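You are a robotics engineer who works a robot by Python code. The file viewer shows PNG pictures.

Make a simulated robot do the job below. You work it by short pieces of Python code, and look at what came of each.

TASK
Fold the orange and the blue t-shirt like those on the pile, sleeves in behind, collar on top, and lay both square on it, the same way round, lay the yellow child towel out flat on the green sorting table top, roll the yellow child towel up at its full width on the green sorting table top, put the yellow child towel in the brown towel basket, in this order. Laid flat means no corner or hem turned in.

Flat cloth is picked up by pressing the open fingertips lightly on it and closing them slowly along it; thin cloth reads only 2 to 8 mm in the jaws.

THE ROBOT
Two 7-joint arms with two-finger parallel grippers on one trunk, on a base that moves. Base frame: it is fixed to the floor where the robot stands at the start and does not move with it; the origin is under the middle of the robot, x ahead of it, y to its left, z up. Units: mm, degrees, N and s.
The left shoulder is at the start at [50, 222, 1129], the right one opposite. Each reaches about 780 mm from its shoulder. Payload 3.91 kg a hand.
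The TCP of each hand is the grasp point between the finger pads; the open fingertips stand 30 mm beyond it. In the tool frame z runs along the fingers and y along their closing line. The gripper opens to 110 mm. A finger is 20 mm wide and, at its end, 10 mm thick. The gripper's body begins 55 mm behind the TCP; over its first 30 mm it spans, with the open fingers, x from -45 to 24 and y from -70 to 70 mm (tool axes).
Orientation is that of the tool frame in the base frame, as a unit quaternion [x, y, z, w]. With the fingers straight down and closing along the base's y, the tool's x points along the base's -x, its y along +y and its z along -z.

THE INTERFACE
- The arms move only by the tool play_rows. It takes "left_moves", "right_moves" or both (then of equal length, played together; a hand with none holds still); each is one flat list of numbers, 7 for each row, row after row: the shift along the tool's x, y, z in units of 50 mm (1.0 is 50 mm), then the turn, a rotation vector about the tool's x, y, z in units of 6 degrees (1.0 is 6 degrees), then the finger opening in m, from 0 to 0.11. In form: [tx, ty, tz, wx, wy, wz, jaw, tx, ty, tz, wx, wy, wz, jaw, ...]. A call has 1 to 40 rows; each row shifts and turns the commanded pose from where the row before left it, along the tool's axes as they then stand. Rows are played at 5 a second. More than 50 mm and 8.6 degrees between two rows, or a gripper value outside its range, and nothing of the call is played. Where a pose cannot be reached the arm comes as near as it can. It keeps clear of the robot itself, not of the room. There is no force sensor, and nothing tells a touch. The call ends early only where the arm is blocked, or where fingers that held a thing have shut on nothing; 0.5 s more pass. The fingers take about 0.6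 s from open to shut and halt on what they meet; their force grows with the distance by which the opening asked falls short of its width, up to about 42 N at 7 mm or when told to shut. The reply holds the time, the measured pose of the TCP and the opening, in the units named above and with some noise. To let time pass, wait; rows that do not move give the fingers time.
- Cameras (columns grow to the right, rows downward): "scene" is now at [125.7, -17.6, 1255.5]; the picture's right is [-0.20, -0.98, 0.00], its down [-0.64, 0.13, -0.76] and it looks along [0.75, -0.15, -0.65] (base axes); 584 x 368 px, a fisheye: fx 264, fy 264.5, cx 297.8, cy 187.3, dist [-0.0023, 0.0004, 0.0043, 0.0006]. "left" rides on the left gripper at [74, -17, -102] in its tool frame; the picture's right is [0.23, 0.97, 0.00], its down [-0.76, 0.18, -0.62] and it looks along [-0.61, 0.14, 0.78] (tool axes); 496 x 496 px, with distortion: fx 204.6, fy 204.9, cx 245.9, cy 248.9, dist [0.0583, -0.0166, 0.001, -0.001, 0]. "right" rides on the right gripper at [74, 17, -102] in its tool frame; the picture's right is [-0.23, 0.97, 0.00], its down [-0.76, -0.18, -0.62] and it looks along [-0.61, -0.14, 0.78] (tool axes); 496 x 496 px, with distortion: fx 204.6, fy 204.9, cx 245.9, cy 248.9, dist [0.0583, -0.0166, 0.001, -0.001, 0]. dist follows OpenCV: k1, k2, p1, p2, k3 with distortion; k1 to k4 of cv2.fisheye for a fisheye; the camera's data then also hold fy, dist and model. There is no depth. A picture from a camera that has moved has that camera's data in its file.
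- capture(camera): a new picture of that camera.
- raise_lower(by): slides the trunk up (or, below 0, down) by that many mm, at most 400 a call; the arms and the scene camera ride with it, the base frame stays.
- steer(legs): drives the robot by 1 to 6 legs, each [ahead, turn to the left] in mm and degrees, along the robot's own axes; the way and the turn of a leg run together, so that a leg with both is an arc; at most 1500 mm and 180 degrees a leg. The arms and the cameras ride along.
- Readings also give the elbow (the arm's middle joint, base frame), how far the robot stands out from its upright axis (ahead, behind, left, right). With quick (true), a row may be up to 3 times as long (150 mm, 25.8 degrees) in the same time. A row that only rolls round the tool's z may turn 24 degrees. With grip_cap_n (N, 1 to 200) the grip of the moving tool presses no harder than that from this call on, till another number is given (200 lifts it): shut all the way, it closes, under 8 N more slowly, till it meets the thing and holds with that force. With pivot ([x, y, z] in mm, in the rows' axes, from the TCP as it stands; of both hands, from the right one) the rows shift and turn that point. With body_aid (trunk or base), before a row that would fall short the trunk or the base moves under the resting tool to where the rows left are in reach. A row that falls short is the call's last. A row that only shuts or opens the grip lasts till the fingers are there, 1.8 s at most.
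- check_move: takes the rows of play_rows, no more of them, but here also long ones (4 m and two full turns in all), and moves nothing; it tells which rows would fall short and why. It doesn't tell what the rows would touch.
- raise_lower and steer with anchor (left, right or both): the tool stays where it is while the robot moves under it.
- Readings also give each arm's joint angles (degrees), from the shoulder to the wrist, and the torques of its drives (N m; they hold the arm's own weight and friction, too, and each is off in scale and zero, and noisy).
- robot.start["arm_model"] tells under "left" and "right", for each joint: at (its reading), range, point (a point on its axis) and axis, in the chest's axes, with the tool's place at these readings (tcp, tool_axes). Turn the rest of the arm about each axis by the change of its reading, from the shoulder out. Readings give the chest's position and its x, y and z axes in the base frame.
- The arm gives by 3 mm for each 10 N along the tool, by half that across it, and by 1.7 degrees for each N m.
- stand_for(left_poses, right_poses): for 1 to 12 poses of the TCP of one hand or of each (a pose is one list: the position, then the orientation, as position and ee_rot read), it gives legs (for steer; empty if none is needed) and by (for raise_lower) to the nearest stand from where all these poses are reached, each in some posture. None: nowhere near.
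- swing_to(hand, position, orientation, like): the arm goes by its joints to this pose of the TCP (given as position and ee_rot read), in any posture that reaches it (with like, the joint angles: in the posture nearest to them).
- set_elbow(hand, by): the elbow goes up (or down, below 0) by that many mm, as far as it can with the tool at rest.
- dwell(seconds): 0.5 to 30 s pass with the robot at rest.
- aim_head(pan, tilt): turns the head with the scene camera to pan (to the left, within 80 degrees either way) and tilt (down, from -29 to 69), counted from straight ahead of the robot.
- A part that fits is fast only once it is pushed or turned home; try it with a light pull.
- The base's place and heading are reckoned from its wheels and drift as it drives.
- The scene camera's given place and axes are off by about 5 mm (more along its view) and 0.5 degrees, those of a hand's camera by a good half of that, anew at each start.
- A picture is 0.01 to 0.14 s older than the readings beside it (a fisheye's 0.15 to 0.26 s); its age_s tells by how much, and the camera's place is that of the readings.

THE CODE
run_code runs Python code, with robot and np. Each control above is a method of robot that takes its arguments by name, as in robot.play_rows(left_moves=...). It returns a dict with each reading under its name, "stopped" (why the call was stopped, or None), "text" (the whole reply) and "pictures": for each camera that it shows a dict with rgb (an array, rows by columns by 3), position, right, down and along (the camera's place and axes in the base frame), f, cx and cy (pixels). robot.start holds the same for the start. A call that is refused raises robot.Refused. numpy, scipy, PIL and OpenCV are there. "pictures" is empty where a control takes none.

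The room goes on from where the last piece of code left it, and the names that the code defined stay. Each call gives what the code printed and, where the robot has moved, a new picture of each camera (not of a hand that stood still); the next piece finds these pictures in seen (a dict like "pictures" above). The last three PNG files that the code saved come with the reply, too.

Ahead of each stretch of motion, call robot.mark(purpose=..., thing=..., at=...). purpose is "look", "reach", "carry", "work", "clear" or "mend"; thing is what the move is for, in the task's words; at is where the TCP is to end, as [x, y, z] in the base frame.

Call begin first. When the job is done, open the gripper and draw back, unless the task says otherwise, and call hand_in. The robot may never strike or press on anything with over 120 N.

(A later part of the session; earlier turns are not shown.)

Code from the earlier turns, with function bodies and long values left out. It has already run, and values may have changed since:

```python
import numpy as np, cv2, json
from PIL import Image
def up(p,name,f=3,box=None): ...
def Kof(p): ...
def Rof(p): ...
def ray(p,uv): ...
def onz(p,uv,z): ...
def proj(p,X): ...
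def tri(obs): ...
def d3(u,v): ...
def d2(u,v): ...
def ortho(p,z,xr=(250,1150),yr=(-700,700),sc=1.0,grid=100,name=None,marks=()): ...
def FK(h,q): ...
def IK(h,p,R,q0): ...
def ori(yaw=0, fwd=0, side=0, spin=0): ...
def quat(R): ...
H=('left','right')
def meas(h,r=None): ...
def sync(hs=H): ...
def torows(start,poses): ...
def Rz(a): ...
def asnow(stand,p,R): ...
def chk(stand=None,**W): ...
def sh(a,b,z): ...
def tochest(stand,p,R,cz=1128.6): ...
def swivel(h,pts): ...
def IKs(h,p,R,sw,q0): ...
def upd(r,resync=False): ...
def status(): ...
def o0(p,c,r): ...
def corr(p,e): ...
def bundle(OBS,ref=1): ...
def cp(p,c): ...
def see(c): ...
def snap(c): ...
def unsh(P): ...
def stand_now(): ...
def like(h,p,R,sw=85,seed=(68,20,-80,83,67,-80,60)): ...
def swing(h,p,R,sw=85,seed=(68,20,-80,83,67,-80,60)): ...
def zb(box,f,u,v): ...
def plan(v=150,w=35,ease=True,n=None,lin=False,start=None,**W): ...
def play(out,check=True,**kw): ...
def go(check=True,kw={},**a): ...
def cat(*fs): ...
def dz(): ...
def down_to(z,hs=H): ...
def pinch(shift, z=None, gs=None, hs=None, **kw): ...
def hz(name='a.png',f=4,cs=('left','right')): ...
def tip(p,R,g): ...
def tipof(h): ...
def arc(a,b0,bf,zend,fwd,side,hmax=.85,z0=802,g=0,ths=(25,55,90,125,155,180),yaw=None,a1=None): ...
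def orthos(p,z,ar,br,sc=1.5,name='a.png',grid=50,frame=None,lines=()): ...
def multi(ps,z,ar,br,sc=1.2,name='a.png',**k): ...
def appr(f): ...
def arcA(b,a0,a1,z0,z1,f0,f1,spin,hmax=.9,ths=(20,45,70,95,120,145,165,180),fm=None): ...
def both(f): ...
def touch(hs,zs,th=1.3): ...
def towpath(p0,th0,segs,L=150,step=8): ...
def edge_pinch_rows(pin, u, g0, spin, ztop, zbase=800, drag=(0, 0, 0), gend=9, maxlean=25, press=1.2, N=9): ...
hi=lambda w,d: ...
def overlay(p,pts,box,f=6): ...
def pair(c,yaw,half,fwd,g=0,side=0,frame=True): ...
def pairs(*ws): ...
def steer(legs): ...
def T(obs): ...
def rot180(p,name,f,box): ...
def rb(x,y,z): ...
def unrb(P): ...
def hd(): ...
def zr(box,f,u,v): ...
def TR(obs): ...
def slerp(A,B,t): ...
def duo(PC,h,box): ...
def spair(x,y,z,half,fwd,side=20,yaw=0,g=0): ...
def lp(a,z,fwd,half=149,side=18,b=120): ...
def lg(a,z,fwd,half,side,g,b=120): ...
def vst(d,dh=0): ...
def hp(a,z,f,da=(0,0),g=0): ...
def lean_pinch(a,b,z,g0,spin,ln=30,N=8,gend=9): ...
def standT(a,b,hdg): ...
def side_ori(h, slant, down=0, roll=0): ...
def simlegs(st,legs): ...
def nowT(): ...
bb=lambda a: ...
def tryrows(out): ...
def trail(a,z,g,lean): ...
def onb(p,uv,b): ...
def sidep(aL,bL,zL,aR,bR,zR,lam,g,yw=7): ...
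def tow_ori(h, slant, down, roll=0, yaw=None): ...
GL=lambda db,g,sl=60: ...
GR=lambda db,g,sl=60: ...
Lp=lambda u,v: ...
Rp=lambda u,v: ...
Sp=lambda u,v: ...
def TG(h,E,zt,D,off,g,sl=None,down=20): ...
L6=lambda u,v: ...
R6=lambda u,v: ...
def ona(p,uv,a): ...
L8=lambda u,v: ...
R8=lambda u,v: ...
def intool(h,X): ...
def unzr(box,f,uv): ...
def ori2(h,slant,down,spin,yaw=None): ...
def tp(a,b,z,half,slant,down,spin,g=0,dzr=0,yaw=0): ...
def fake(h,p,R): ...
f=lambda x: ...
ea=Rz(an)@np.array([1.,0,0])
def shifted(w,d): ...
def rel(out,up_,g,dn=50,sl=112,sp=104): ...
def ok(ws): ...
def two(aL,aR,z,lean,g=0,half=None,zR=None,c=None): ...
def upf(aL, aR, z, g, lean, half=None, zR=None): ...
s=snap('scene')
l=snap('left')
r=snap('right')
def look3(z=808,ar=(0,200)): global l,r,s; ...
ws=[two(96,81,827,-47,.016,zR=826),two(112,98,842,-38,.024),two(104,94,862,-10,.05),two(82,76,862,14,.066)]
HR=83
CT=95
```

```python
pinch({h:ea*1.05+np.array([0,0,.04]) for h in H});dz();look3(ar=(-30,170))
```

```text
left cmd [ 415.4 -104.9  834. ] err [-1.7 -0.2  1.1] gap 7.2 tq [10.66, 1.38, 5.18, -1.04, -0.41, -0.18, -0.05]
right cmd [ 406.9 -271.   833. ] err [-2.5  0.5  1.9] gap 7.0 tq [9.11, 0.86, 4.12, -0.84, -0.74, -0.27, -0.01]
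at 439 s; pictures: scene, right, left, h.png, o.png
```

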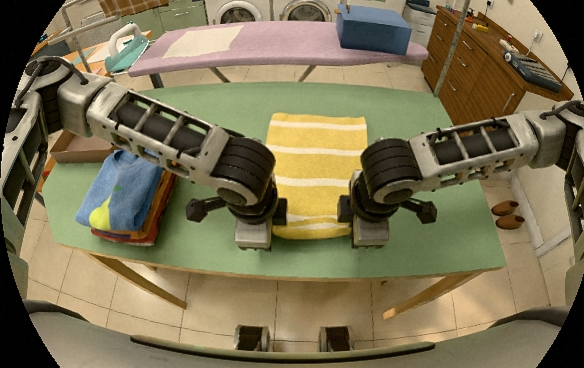

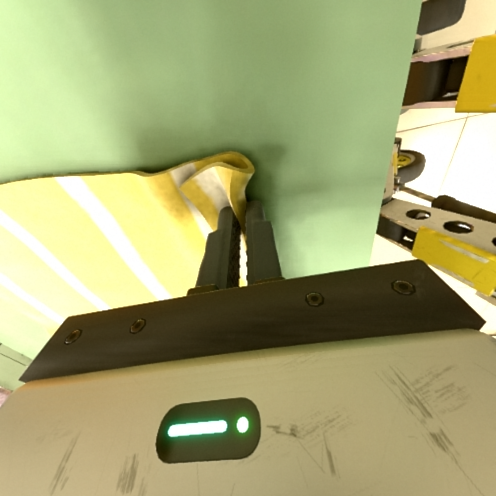

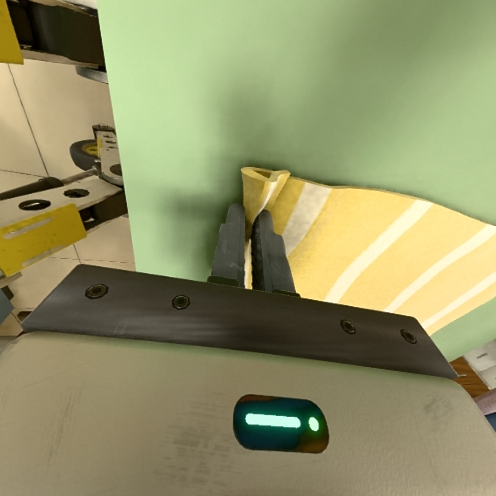

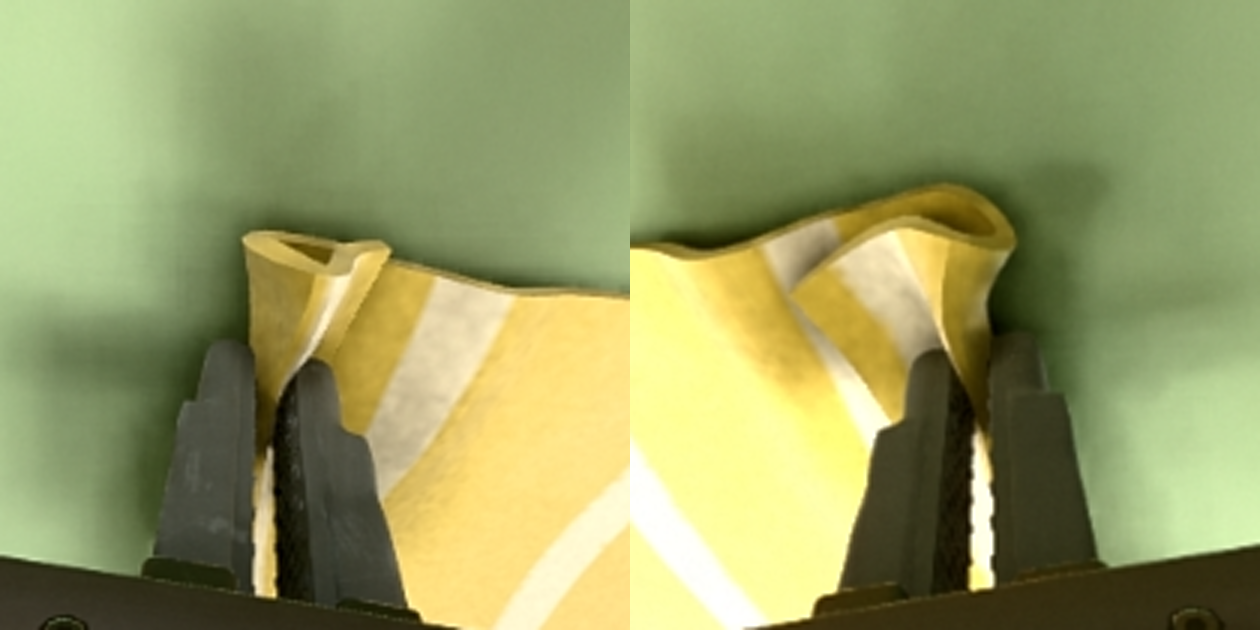

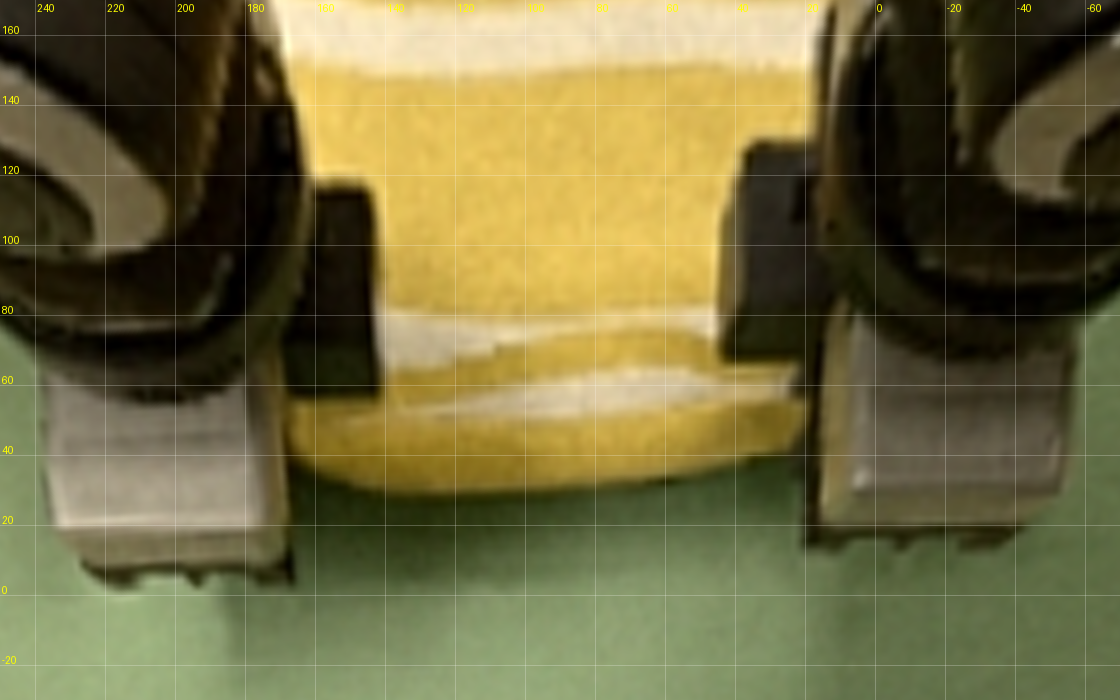

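```python
robot.mark(purpose="work",thing="yellow child towel",at=list(sh(84,CT+HR,821)))
HR=82.5
ws=[two(26,36,812,6),two(30,38,838,-10,zR=835),two(50,53,849,-32,zR=845),two(69,66,837,-47,zR=834),two(85,78,821,-52)]
go(v=60,w=35,**pairs(*ws));dz();look3(ar=(-30,170))
```

```text
left cmd [ 484.2 -113.   839.5] err [-0.  -0.4  0.2] gap 6.0 tq [14.0, -0.46, 4.61, -0.42, 0.19, -0.66, -0.02]
right cmd [ 459.  -276.3  839.5] err [-0.1 -0.3 -1. ] gap 6.5 tq [13.03, 0.17, 4.79, 0.78, 0.39, -0.57, 0.1]
at 442 s; pictures: scene, right, left, h.png, o.png
```

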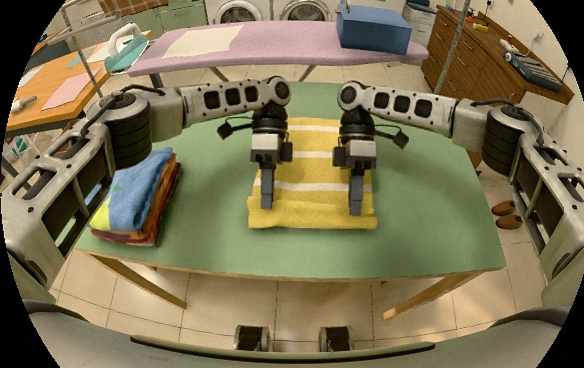

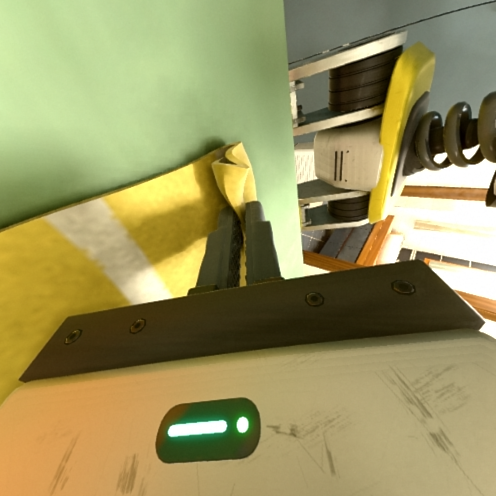

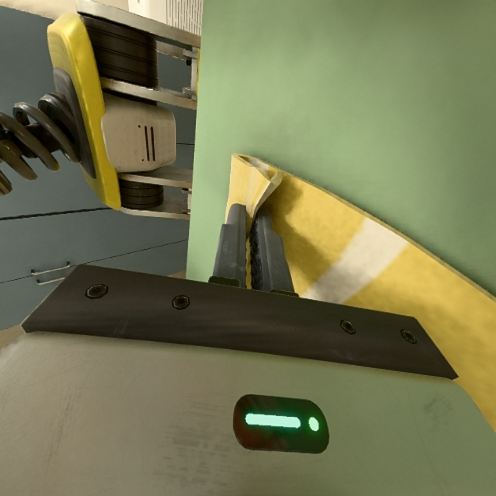

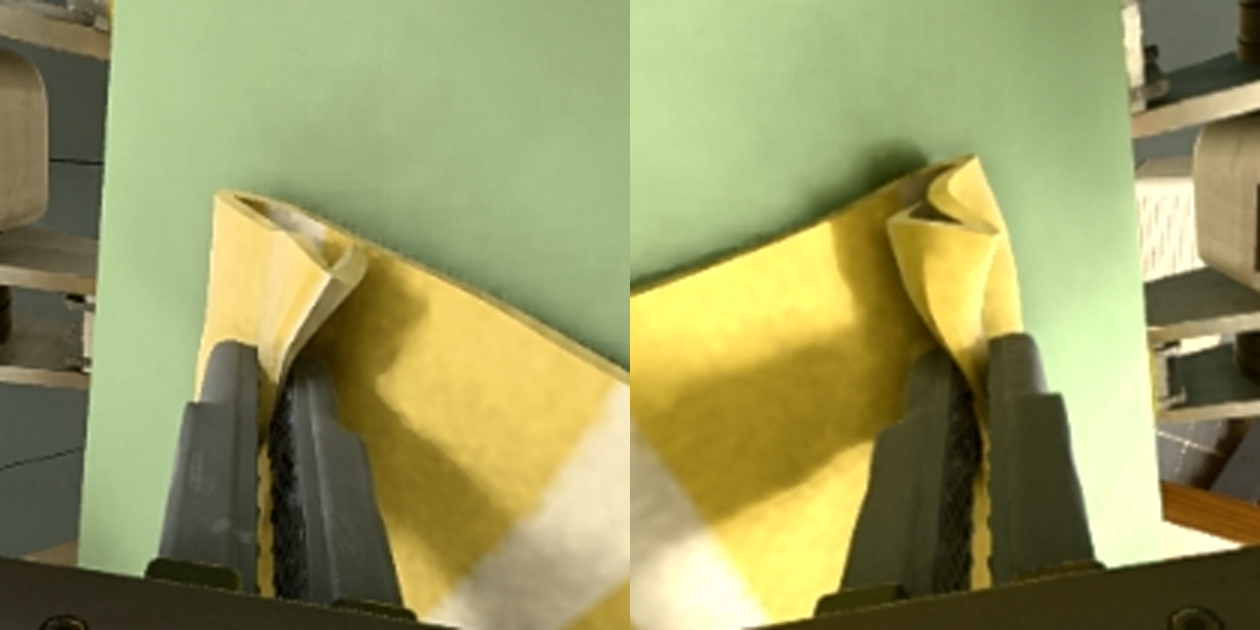

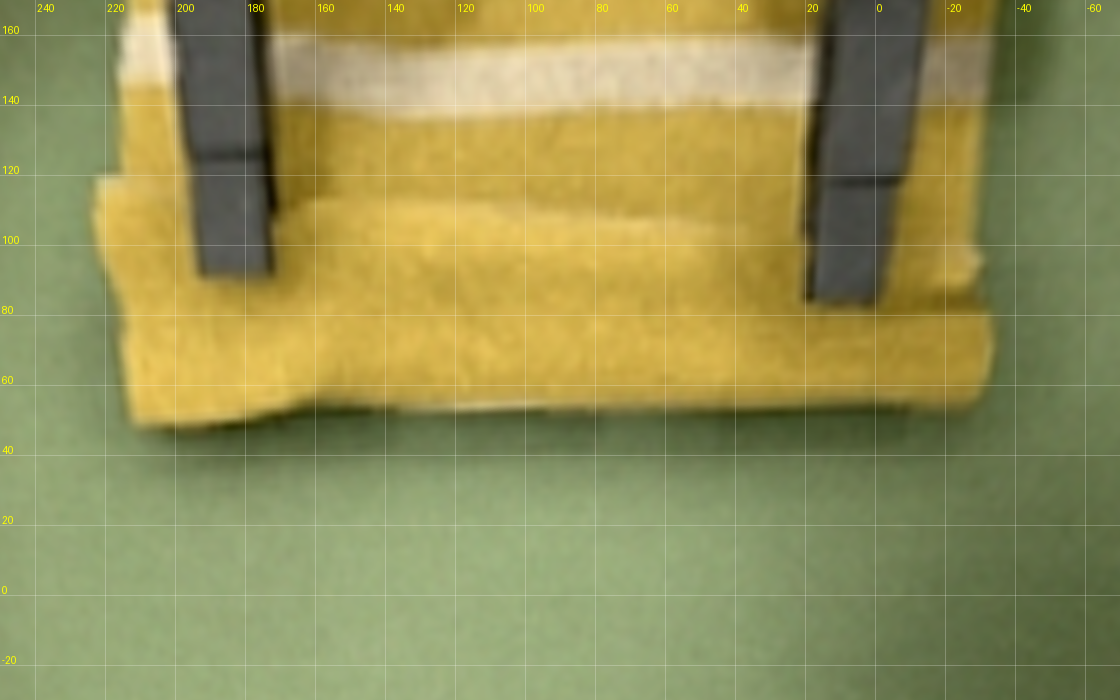

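```python
ws=[upf(84,77,824,18,-33),upf(88,82,819,27,-14),upf(96,91,814.5,32,-4),upf(94,89,828,40,0),upf(50,50,846,62,14)]
go(v=55,w=38,**pairs(*ws));dz();look3(ar=(-30,170))
multi([l,r],812,(0,200),(-60,240),2.5,'o2.png',grid=20)
```

```text
left cmd [ 448.6 -109.1  882.6] err [ 0.3 -0.4 -0.2] gap 62.9 tq [10.69, 0.84, 6.56, -0.38, -0.16, -0.09, -0.06]
right cmd [ 430.4 -273.1  882.6] err [ 0.5 -0.8 -0.2] gap 63.1 tq [9.1, 0.4, 4.81, 0.55, -0.29, 0.03, -0.06]
at 446 s; pictures: scene, right, left, h.png, o.png, o2.png
```

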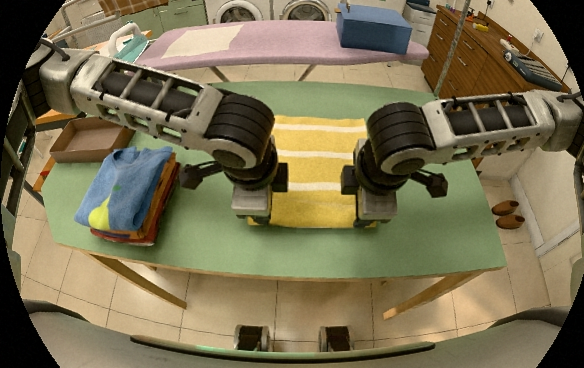

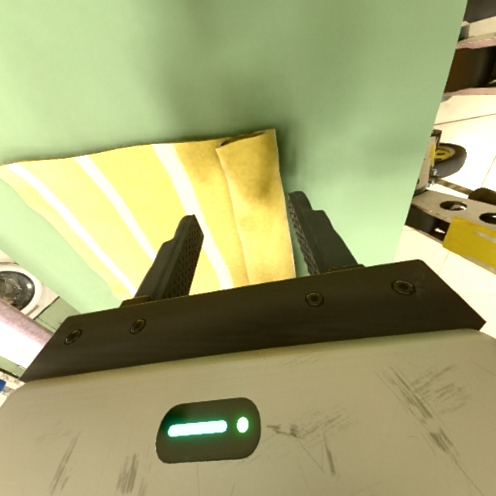

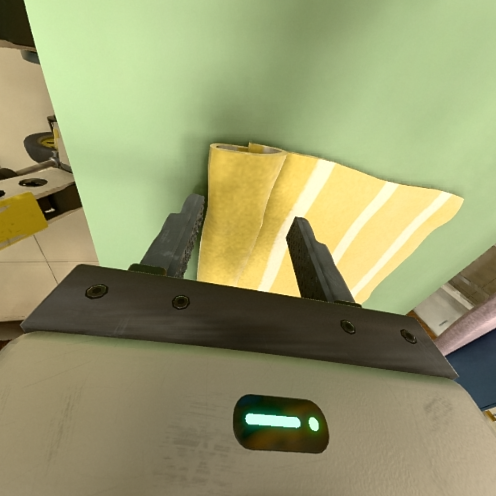

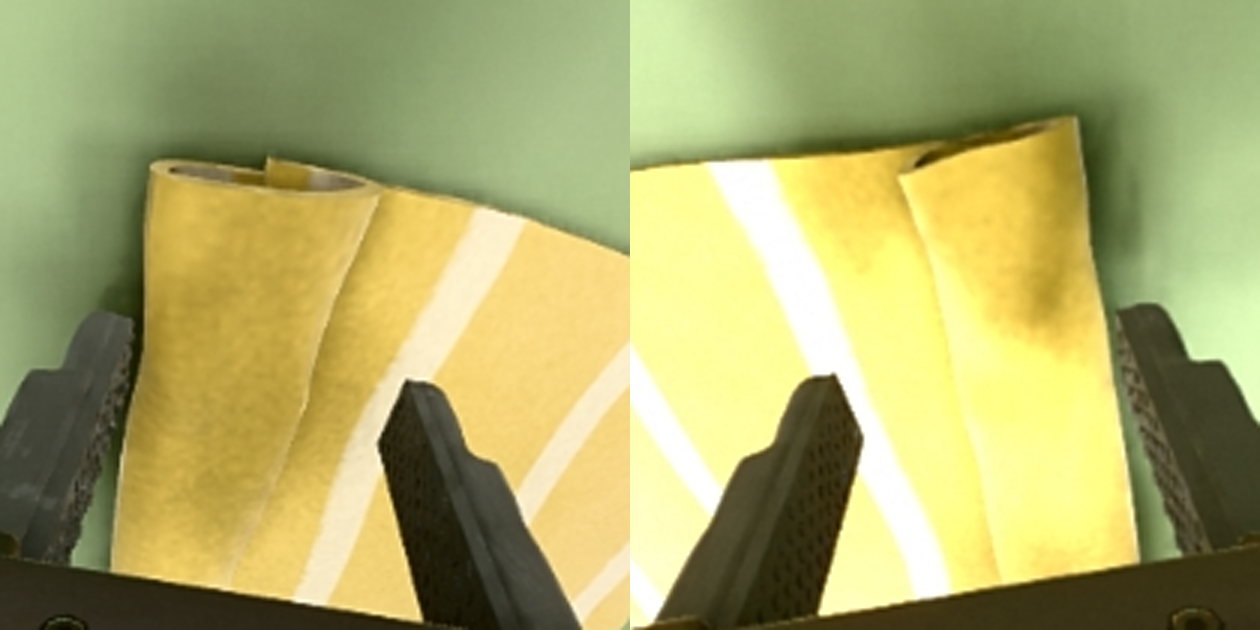

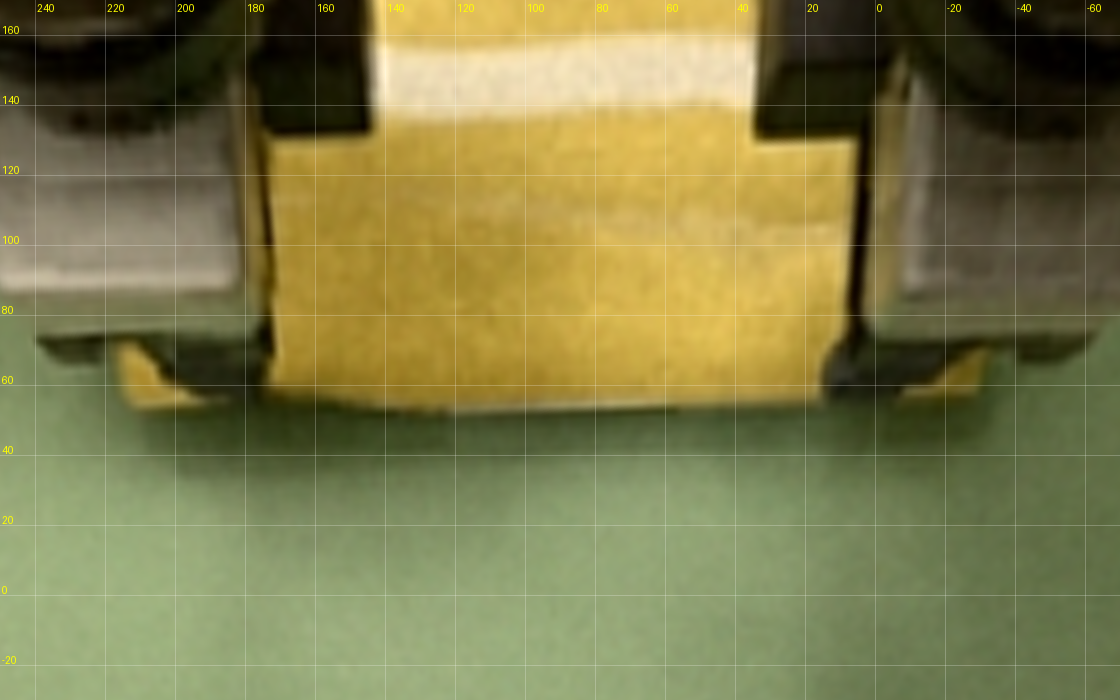

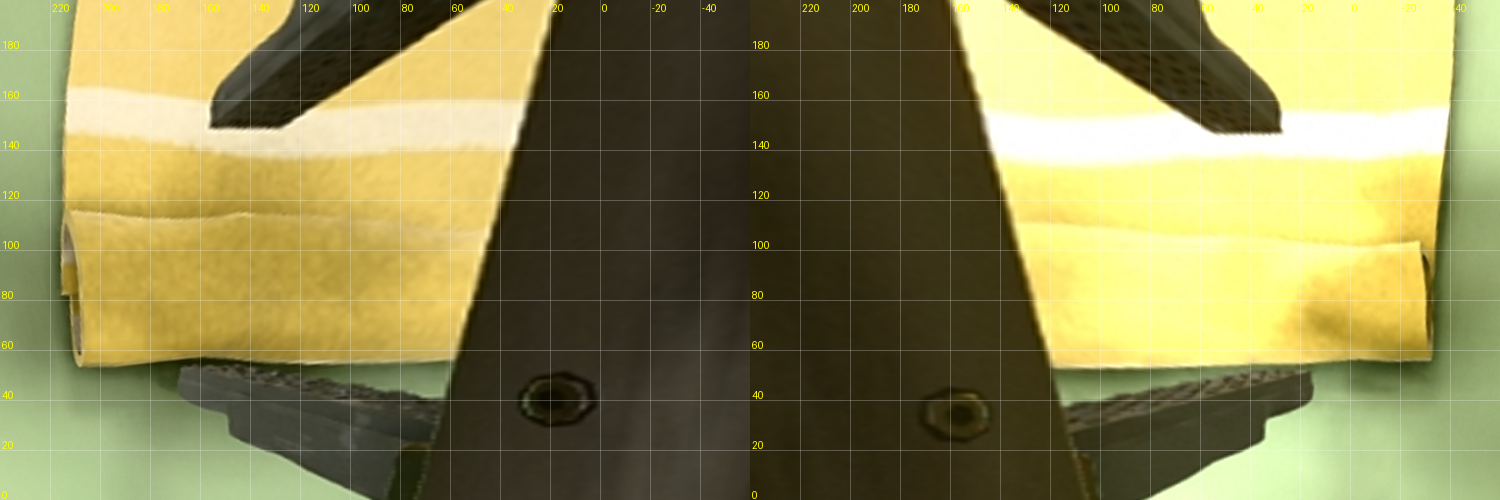

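```python
HR=74;CT=92
robot.mark(purpose="work",thing="yellow child towel",at=list(sh(64,CT+HR,806)))
go(v=90,w=40,**pairs(two(66,65,832,12,.040),two(65,64,808.5,12,.038)))
touch(H,[806,805,804],th=1.0)
pinch({h:ea*1.05+np.array([0,0,.08]) for h in H});dz();look3(ar=(-30,170))
```

```text
806 {'left': np.float64(0.4), 'right': np.float64(-0.2)}
805 {'left': np.float64(1.3), 'right': np.float64(0.9)}
804 {'right': np.float64(1.8)}
left cmd [ 451.1 -120.9  835.7] err [-1.7 -0.4  1.6] gap 6.5 tq [10.88, 1.33, 5.43, -0.91, -0.33, -0.25, -0.04]
right cmd [ 433.8 -267.9  834.7] err [-2.7  0.3  2.7] gap 8.4 tq [9.01, 1.03, 3.87, -1.07, -0.76, -0.2, -0.04]
at 451 s; pictures: scene, right, left, h.png, o.png
```

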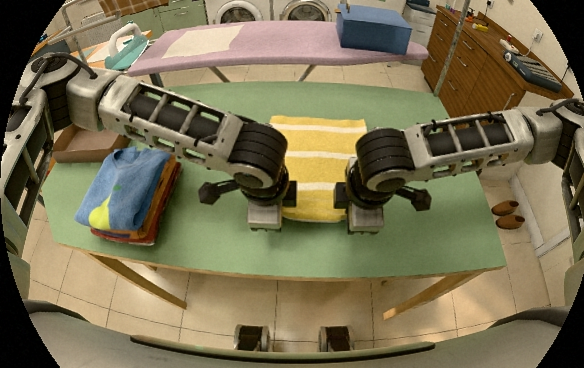

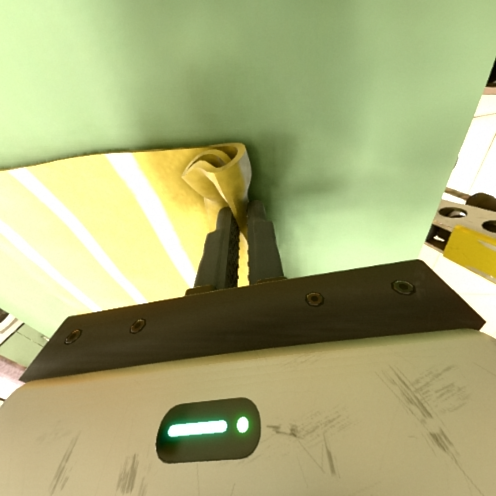

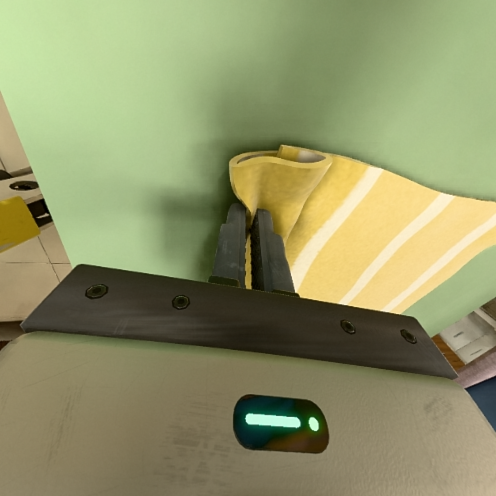

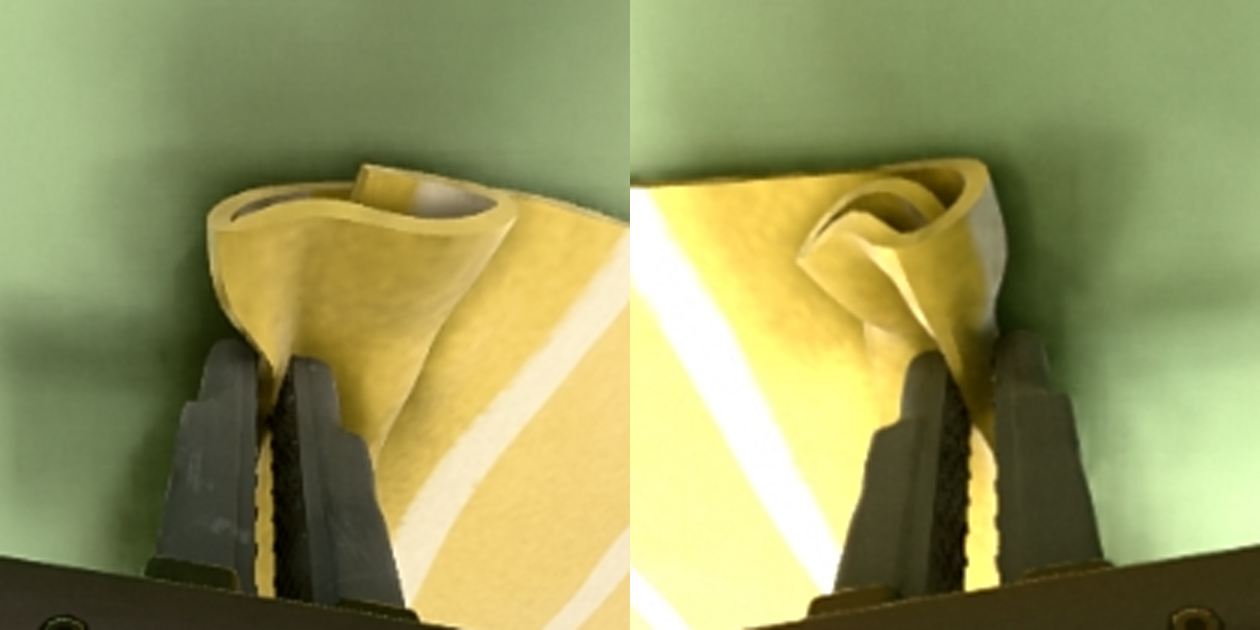

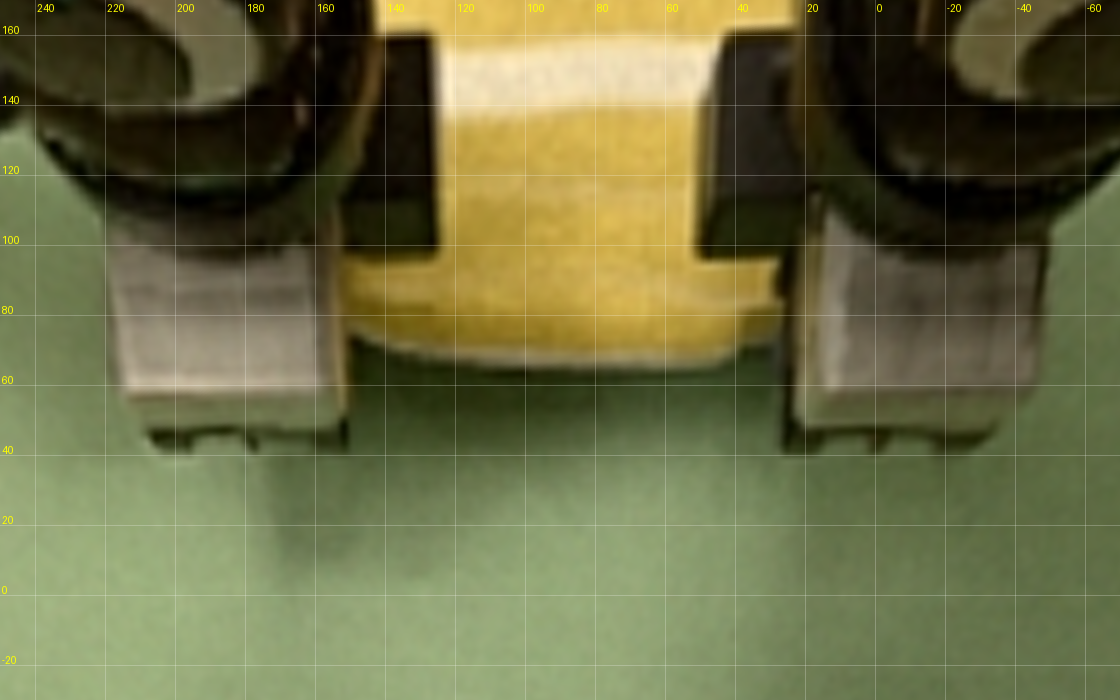

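```python
HR=73.5
ws=[two(72,75,813,12),two(38,49,816,8),two(40,50,836,-12,zR=831),two(58,60,844,-33,zR=838),two(74,69,837,-47,zR=833),two(85,75,826,-53)]
go(v=65,w=38,**pairs(*ws));dz();look3(ar=(-30,170))
```

```text
left cmd [ 483.2 -125.   844.1] err [ 1.3 -0.3 -0.1] gap 3.8 tq [13.89, -0.53, 4.18, 0.54, 0.21, -0.54, 0.11]
right cmd [ 457.  -270.   844.1] err [-0.3 -0.7 -0.7] gap 8.2 tq [13.55, 0.51, 4.86, 0.95, 0.43, -0.46, 0.1]
at 454 s; pictures: scene, right, left, h.png, o.png
```

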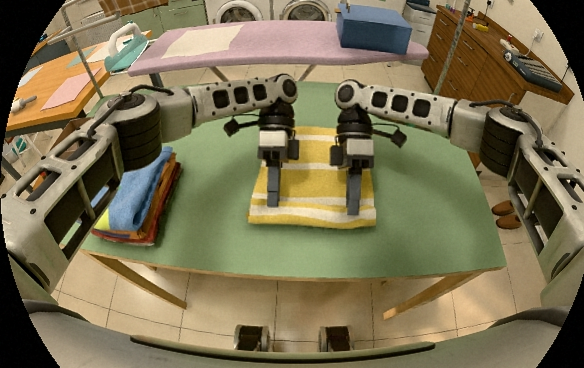

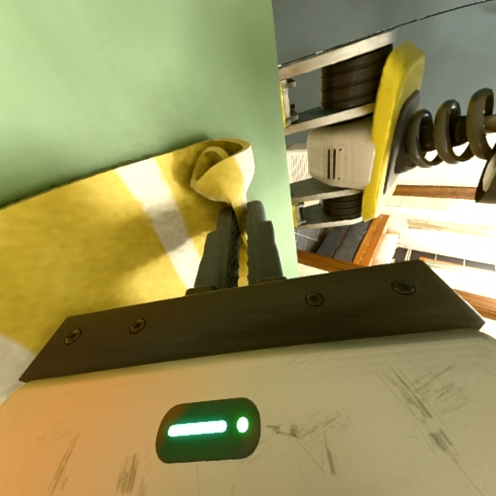

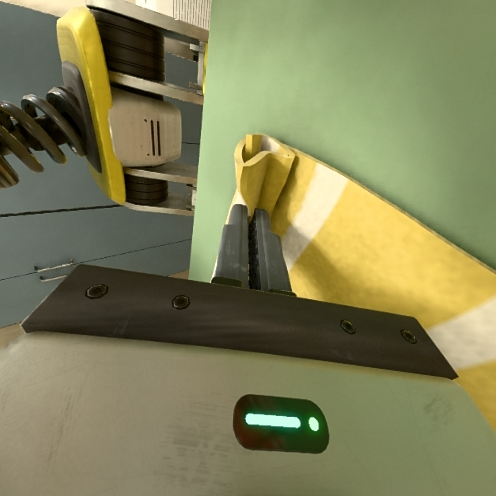

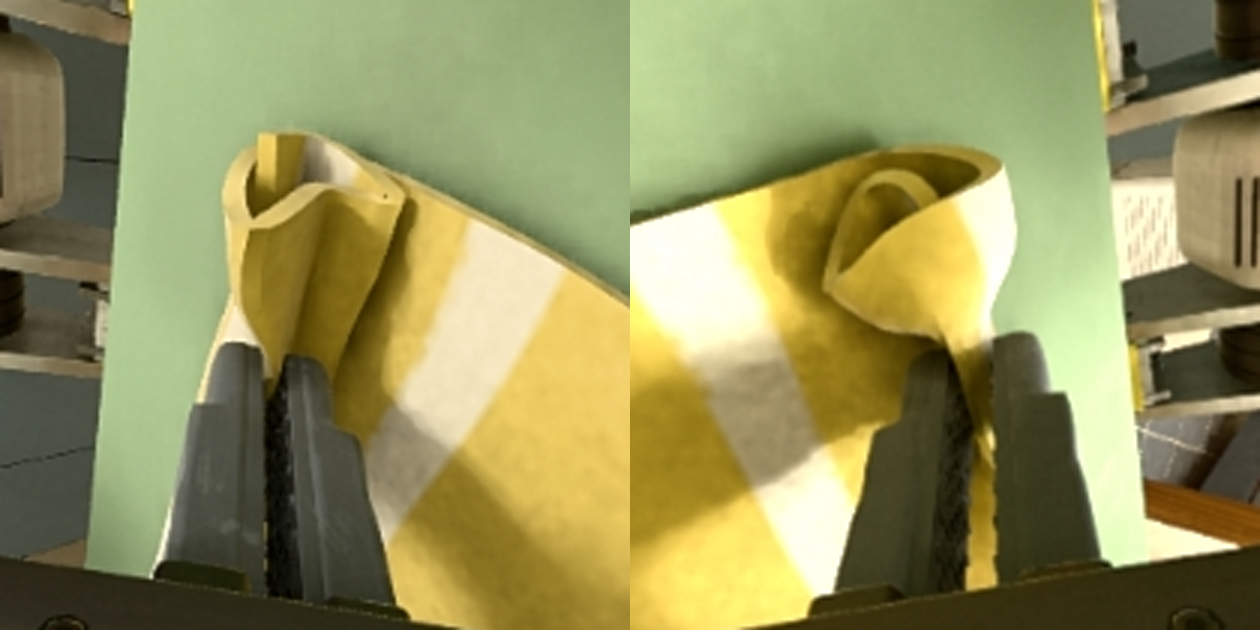

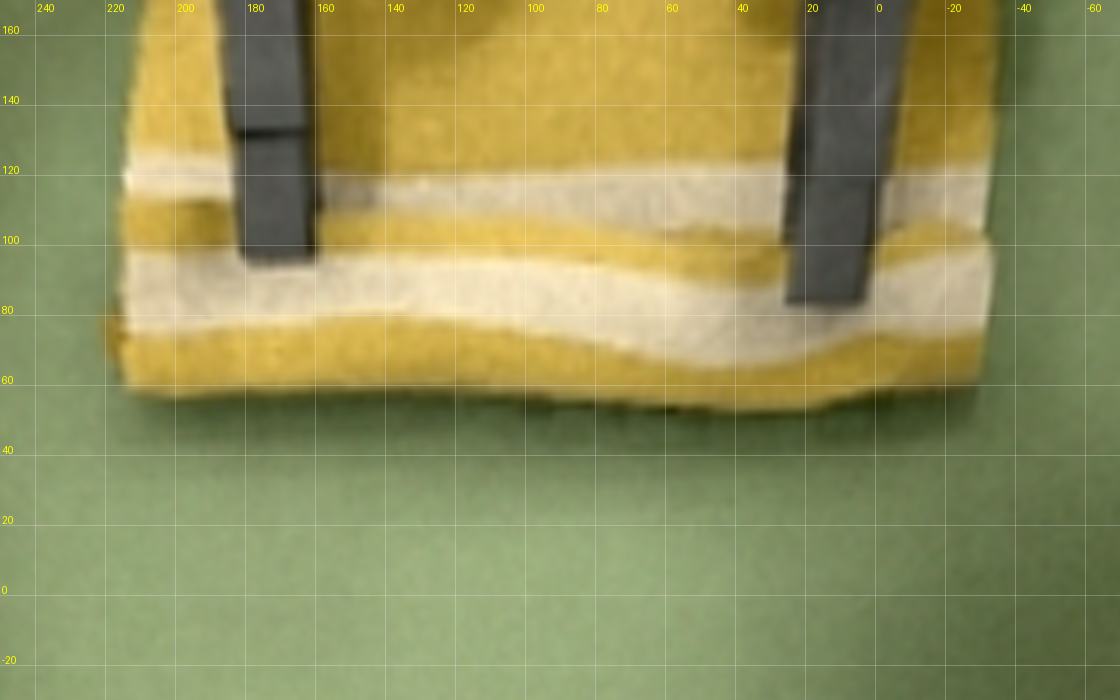

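```python
ws=[two(97,88,824,-50),upf(97,88,826,19,-33),upf(102,95,823,28,-14),upf(112,106,821,34,-4),upf(110,104,836,42,0),upf(62,60,852,66,14)]
go(v=55,w=38,**pairs(*ws));dz();look3(ar=(-30,170))
multi([l,r],815,(0,200),(-60,240),2.5,'o2.png',grid=20)
```

```text
left cmd [ 461.1 -122.5  889.1] err [ 0.7 -0.3 -0.7] gap 67.2 tq [11.23, 0.89, 7.0, -0.5, -0.13, -0.1, -0.05]
right cmd [ 442.9 -268.4  889.1] err [ 0.5 -1.2 -1.3] gap 66.5 tq [9.57, -0.59, 5.56, 0.03, -0.13, -0.06, -0.05]
at 458 s; pictures: scene, right, left, h.png, o.png, o2.png
```

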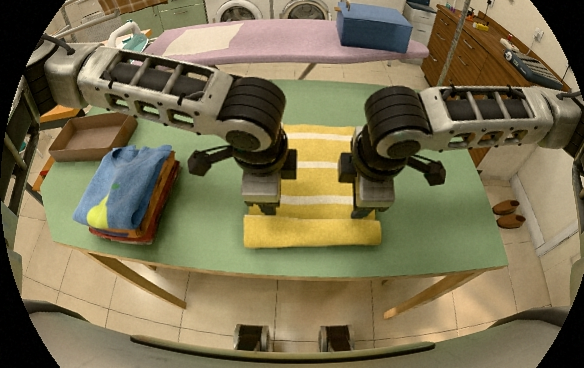

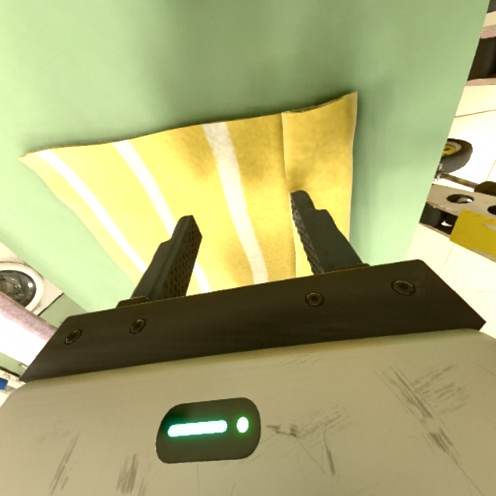

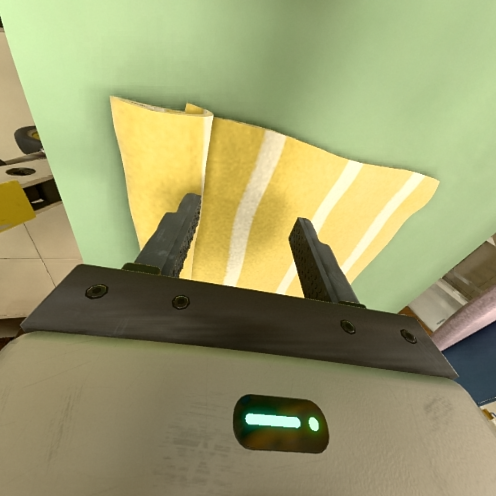

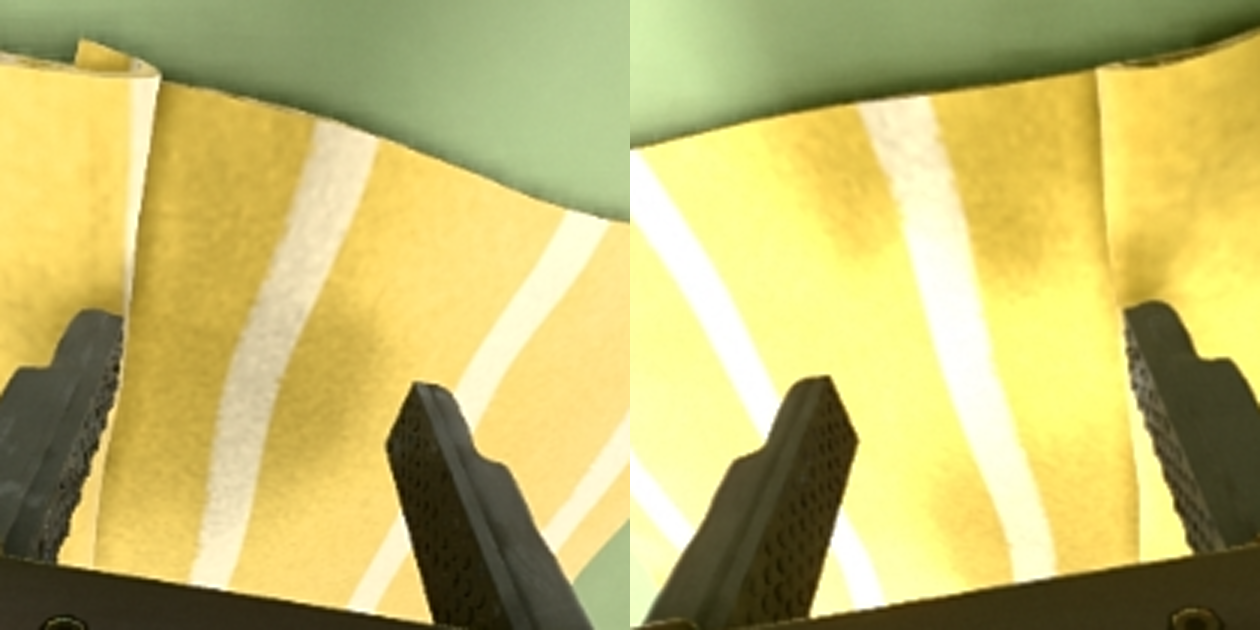

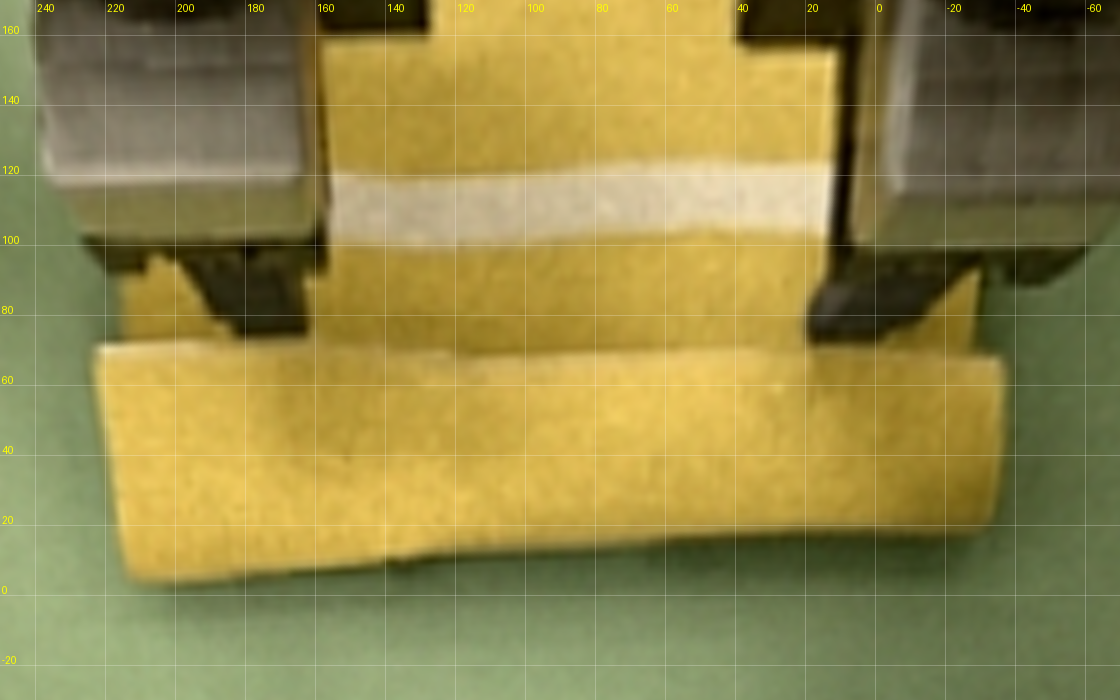

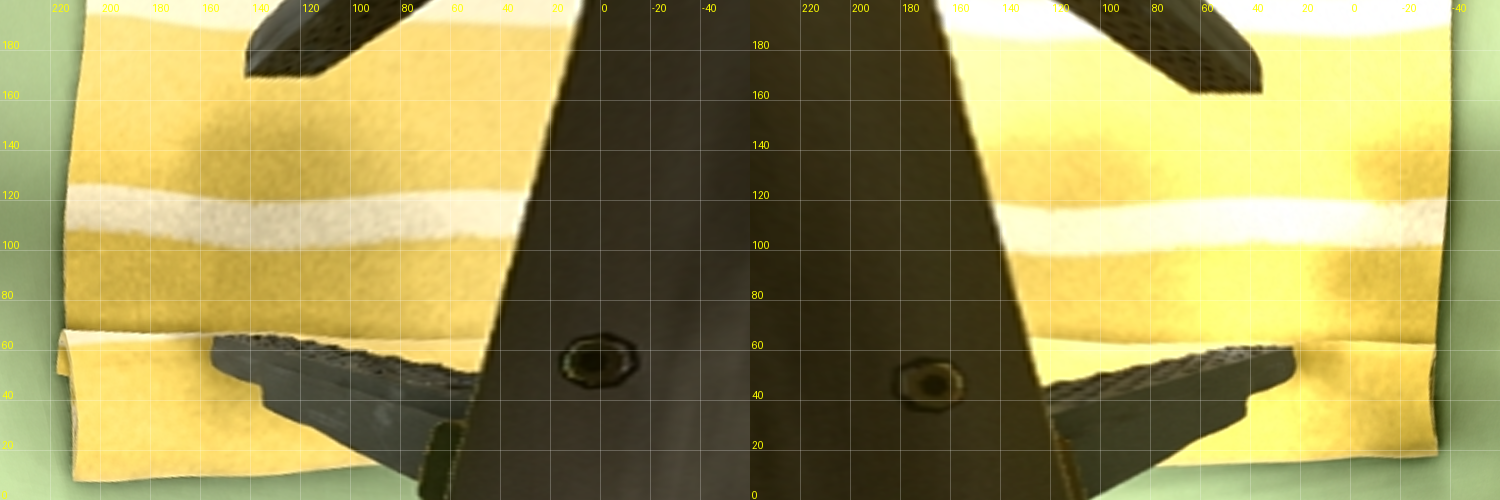

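```python
up(l,'l.png',8,(90,70,230,170));up(r,'r.png',8,(250,70,390,170));up(s,'s.png',7,(230,195,400,260))
```

```text
at 458 s; pictures: l.png, r.png, s.png
```

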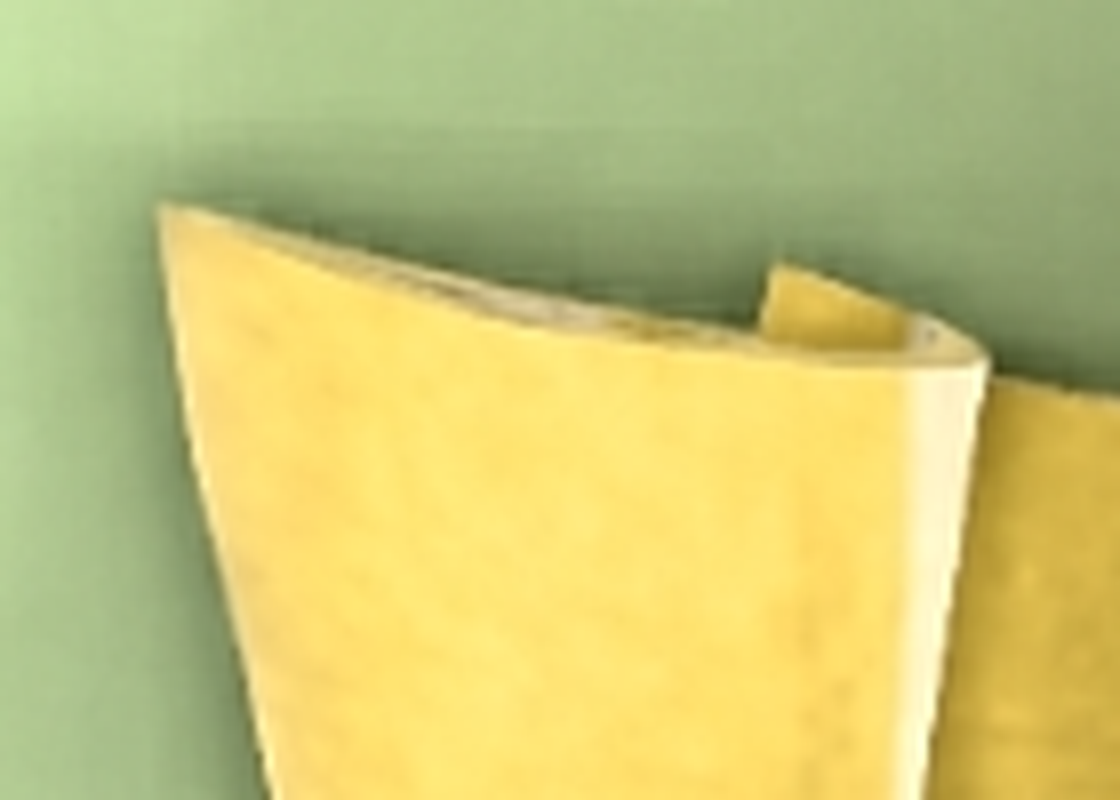

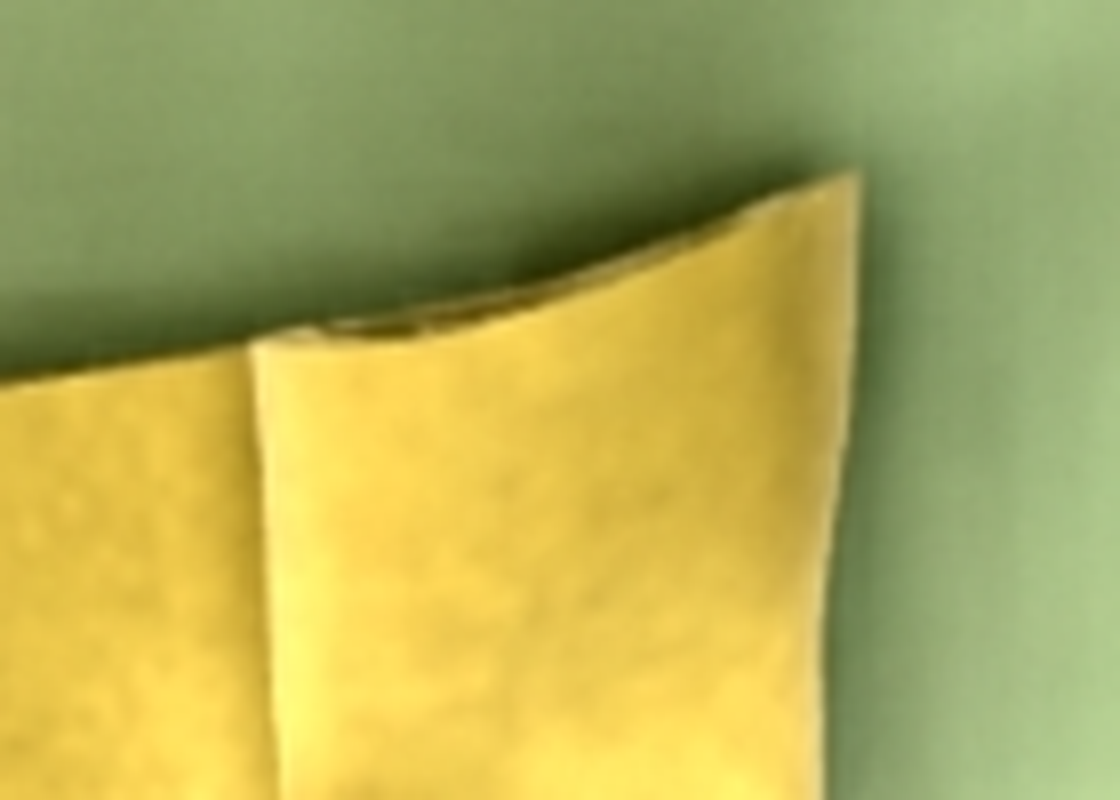

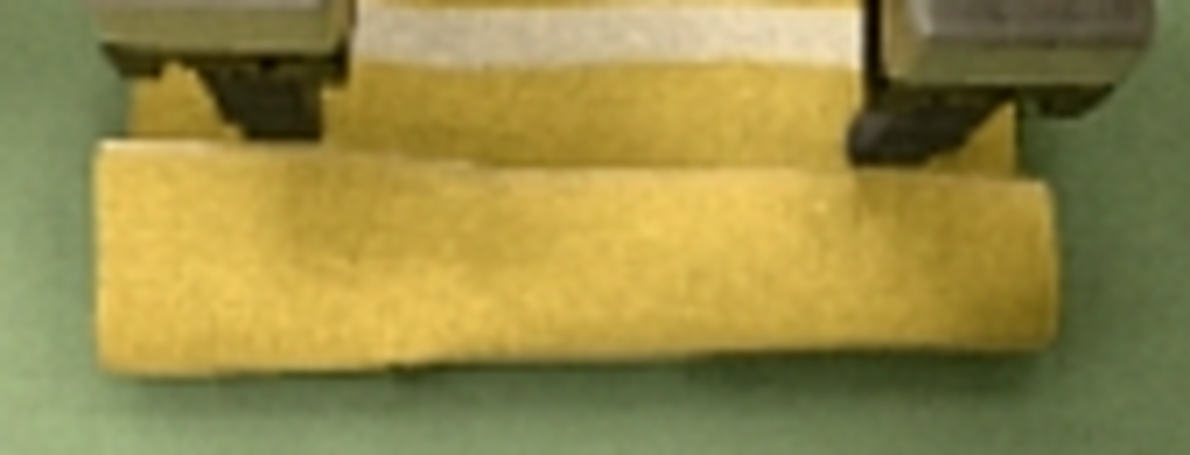

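```python
Lq=lambda u,v:(l,zb((90,70),8,u,v));Rq=lambda u,v:(r,zb((250,70),8,u,v));Sq=lambda u,v:(s,zb((230,195),7,u,v))
print('L front',T([Lq(975,365),Sq(99,146)]),'L nose',T([Lq(160,203),Sq(108,372)]))
print('R front',T([Rq(262,343),Sq(1046,184)]),'R nose',T([Rq(862,170),Sq(1050,346)]))
```

```text
L front (array([ 64.5, 217.2, 821.1]), [2.9, 2.9]) L nose (array([  5.3, 210.5, 805.9]), [1.2, 1.2])
R front (array([ 62. , -33.5, 816.4]), [0.7, 0.7]) R nose (array([ 17.7, -32.8, 807.9]), [1.7, 1.7])
at 458 s; pictures: none, as the robot has not moved
```

```python
HR=80;CT=91
robot.mark(purpose="work",thing="yellow child towel",at=list(sh(18,CT+HR,805)))
go(v=110,w=40,**pairs(two(30,36,845,10,.046),two(17,27,822,9,.043),two(17,27,807.5,9,.042)))
touch(H,[805,804,803],th=1.0)
pinch({h:ea*1.05+np.array([0,0,.05]) for h in H});dz();look3(ar=(-30,170))
```

```text
805 {'left': np.float64(0.5), 'right': np.float64(1.4)}
804 {'left': np.float64(1.1)}
left cmd [ 407.6 -111.1  834.6] err [-1.9 -0.3  2.4] gap 7.0 tq [10.01, 0.55, 4.28, -0.78, -0.53, -0.46, 0.04]
right cmd [ 399.8 -271.2  835.6] err [-0.7  2.2  3.6] gap 7.7 tq [6.59, 1.77, 1.49, -0.56, -0.21, -1.03, 0.02]
at 463 s; pictures: scene, right, left, h.png, o.png
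```

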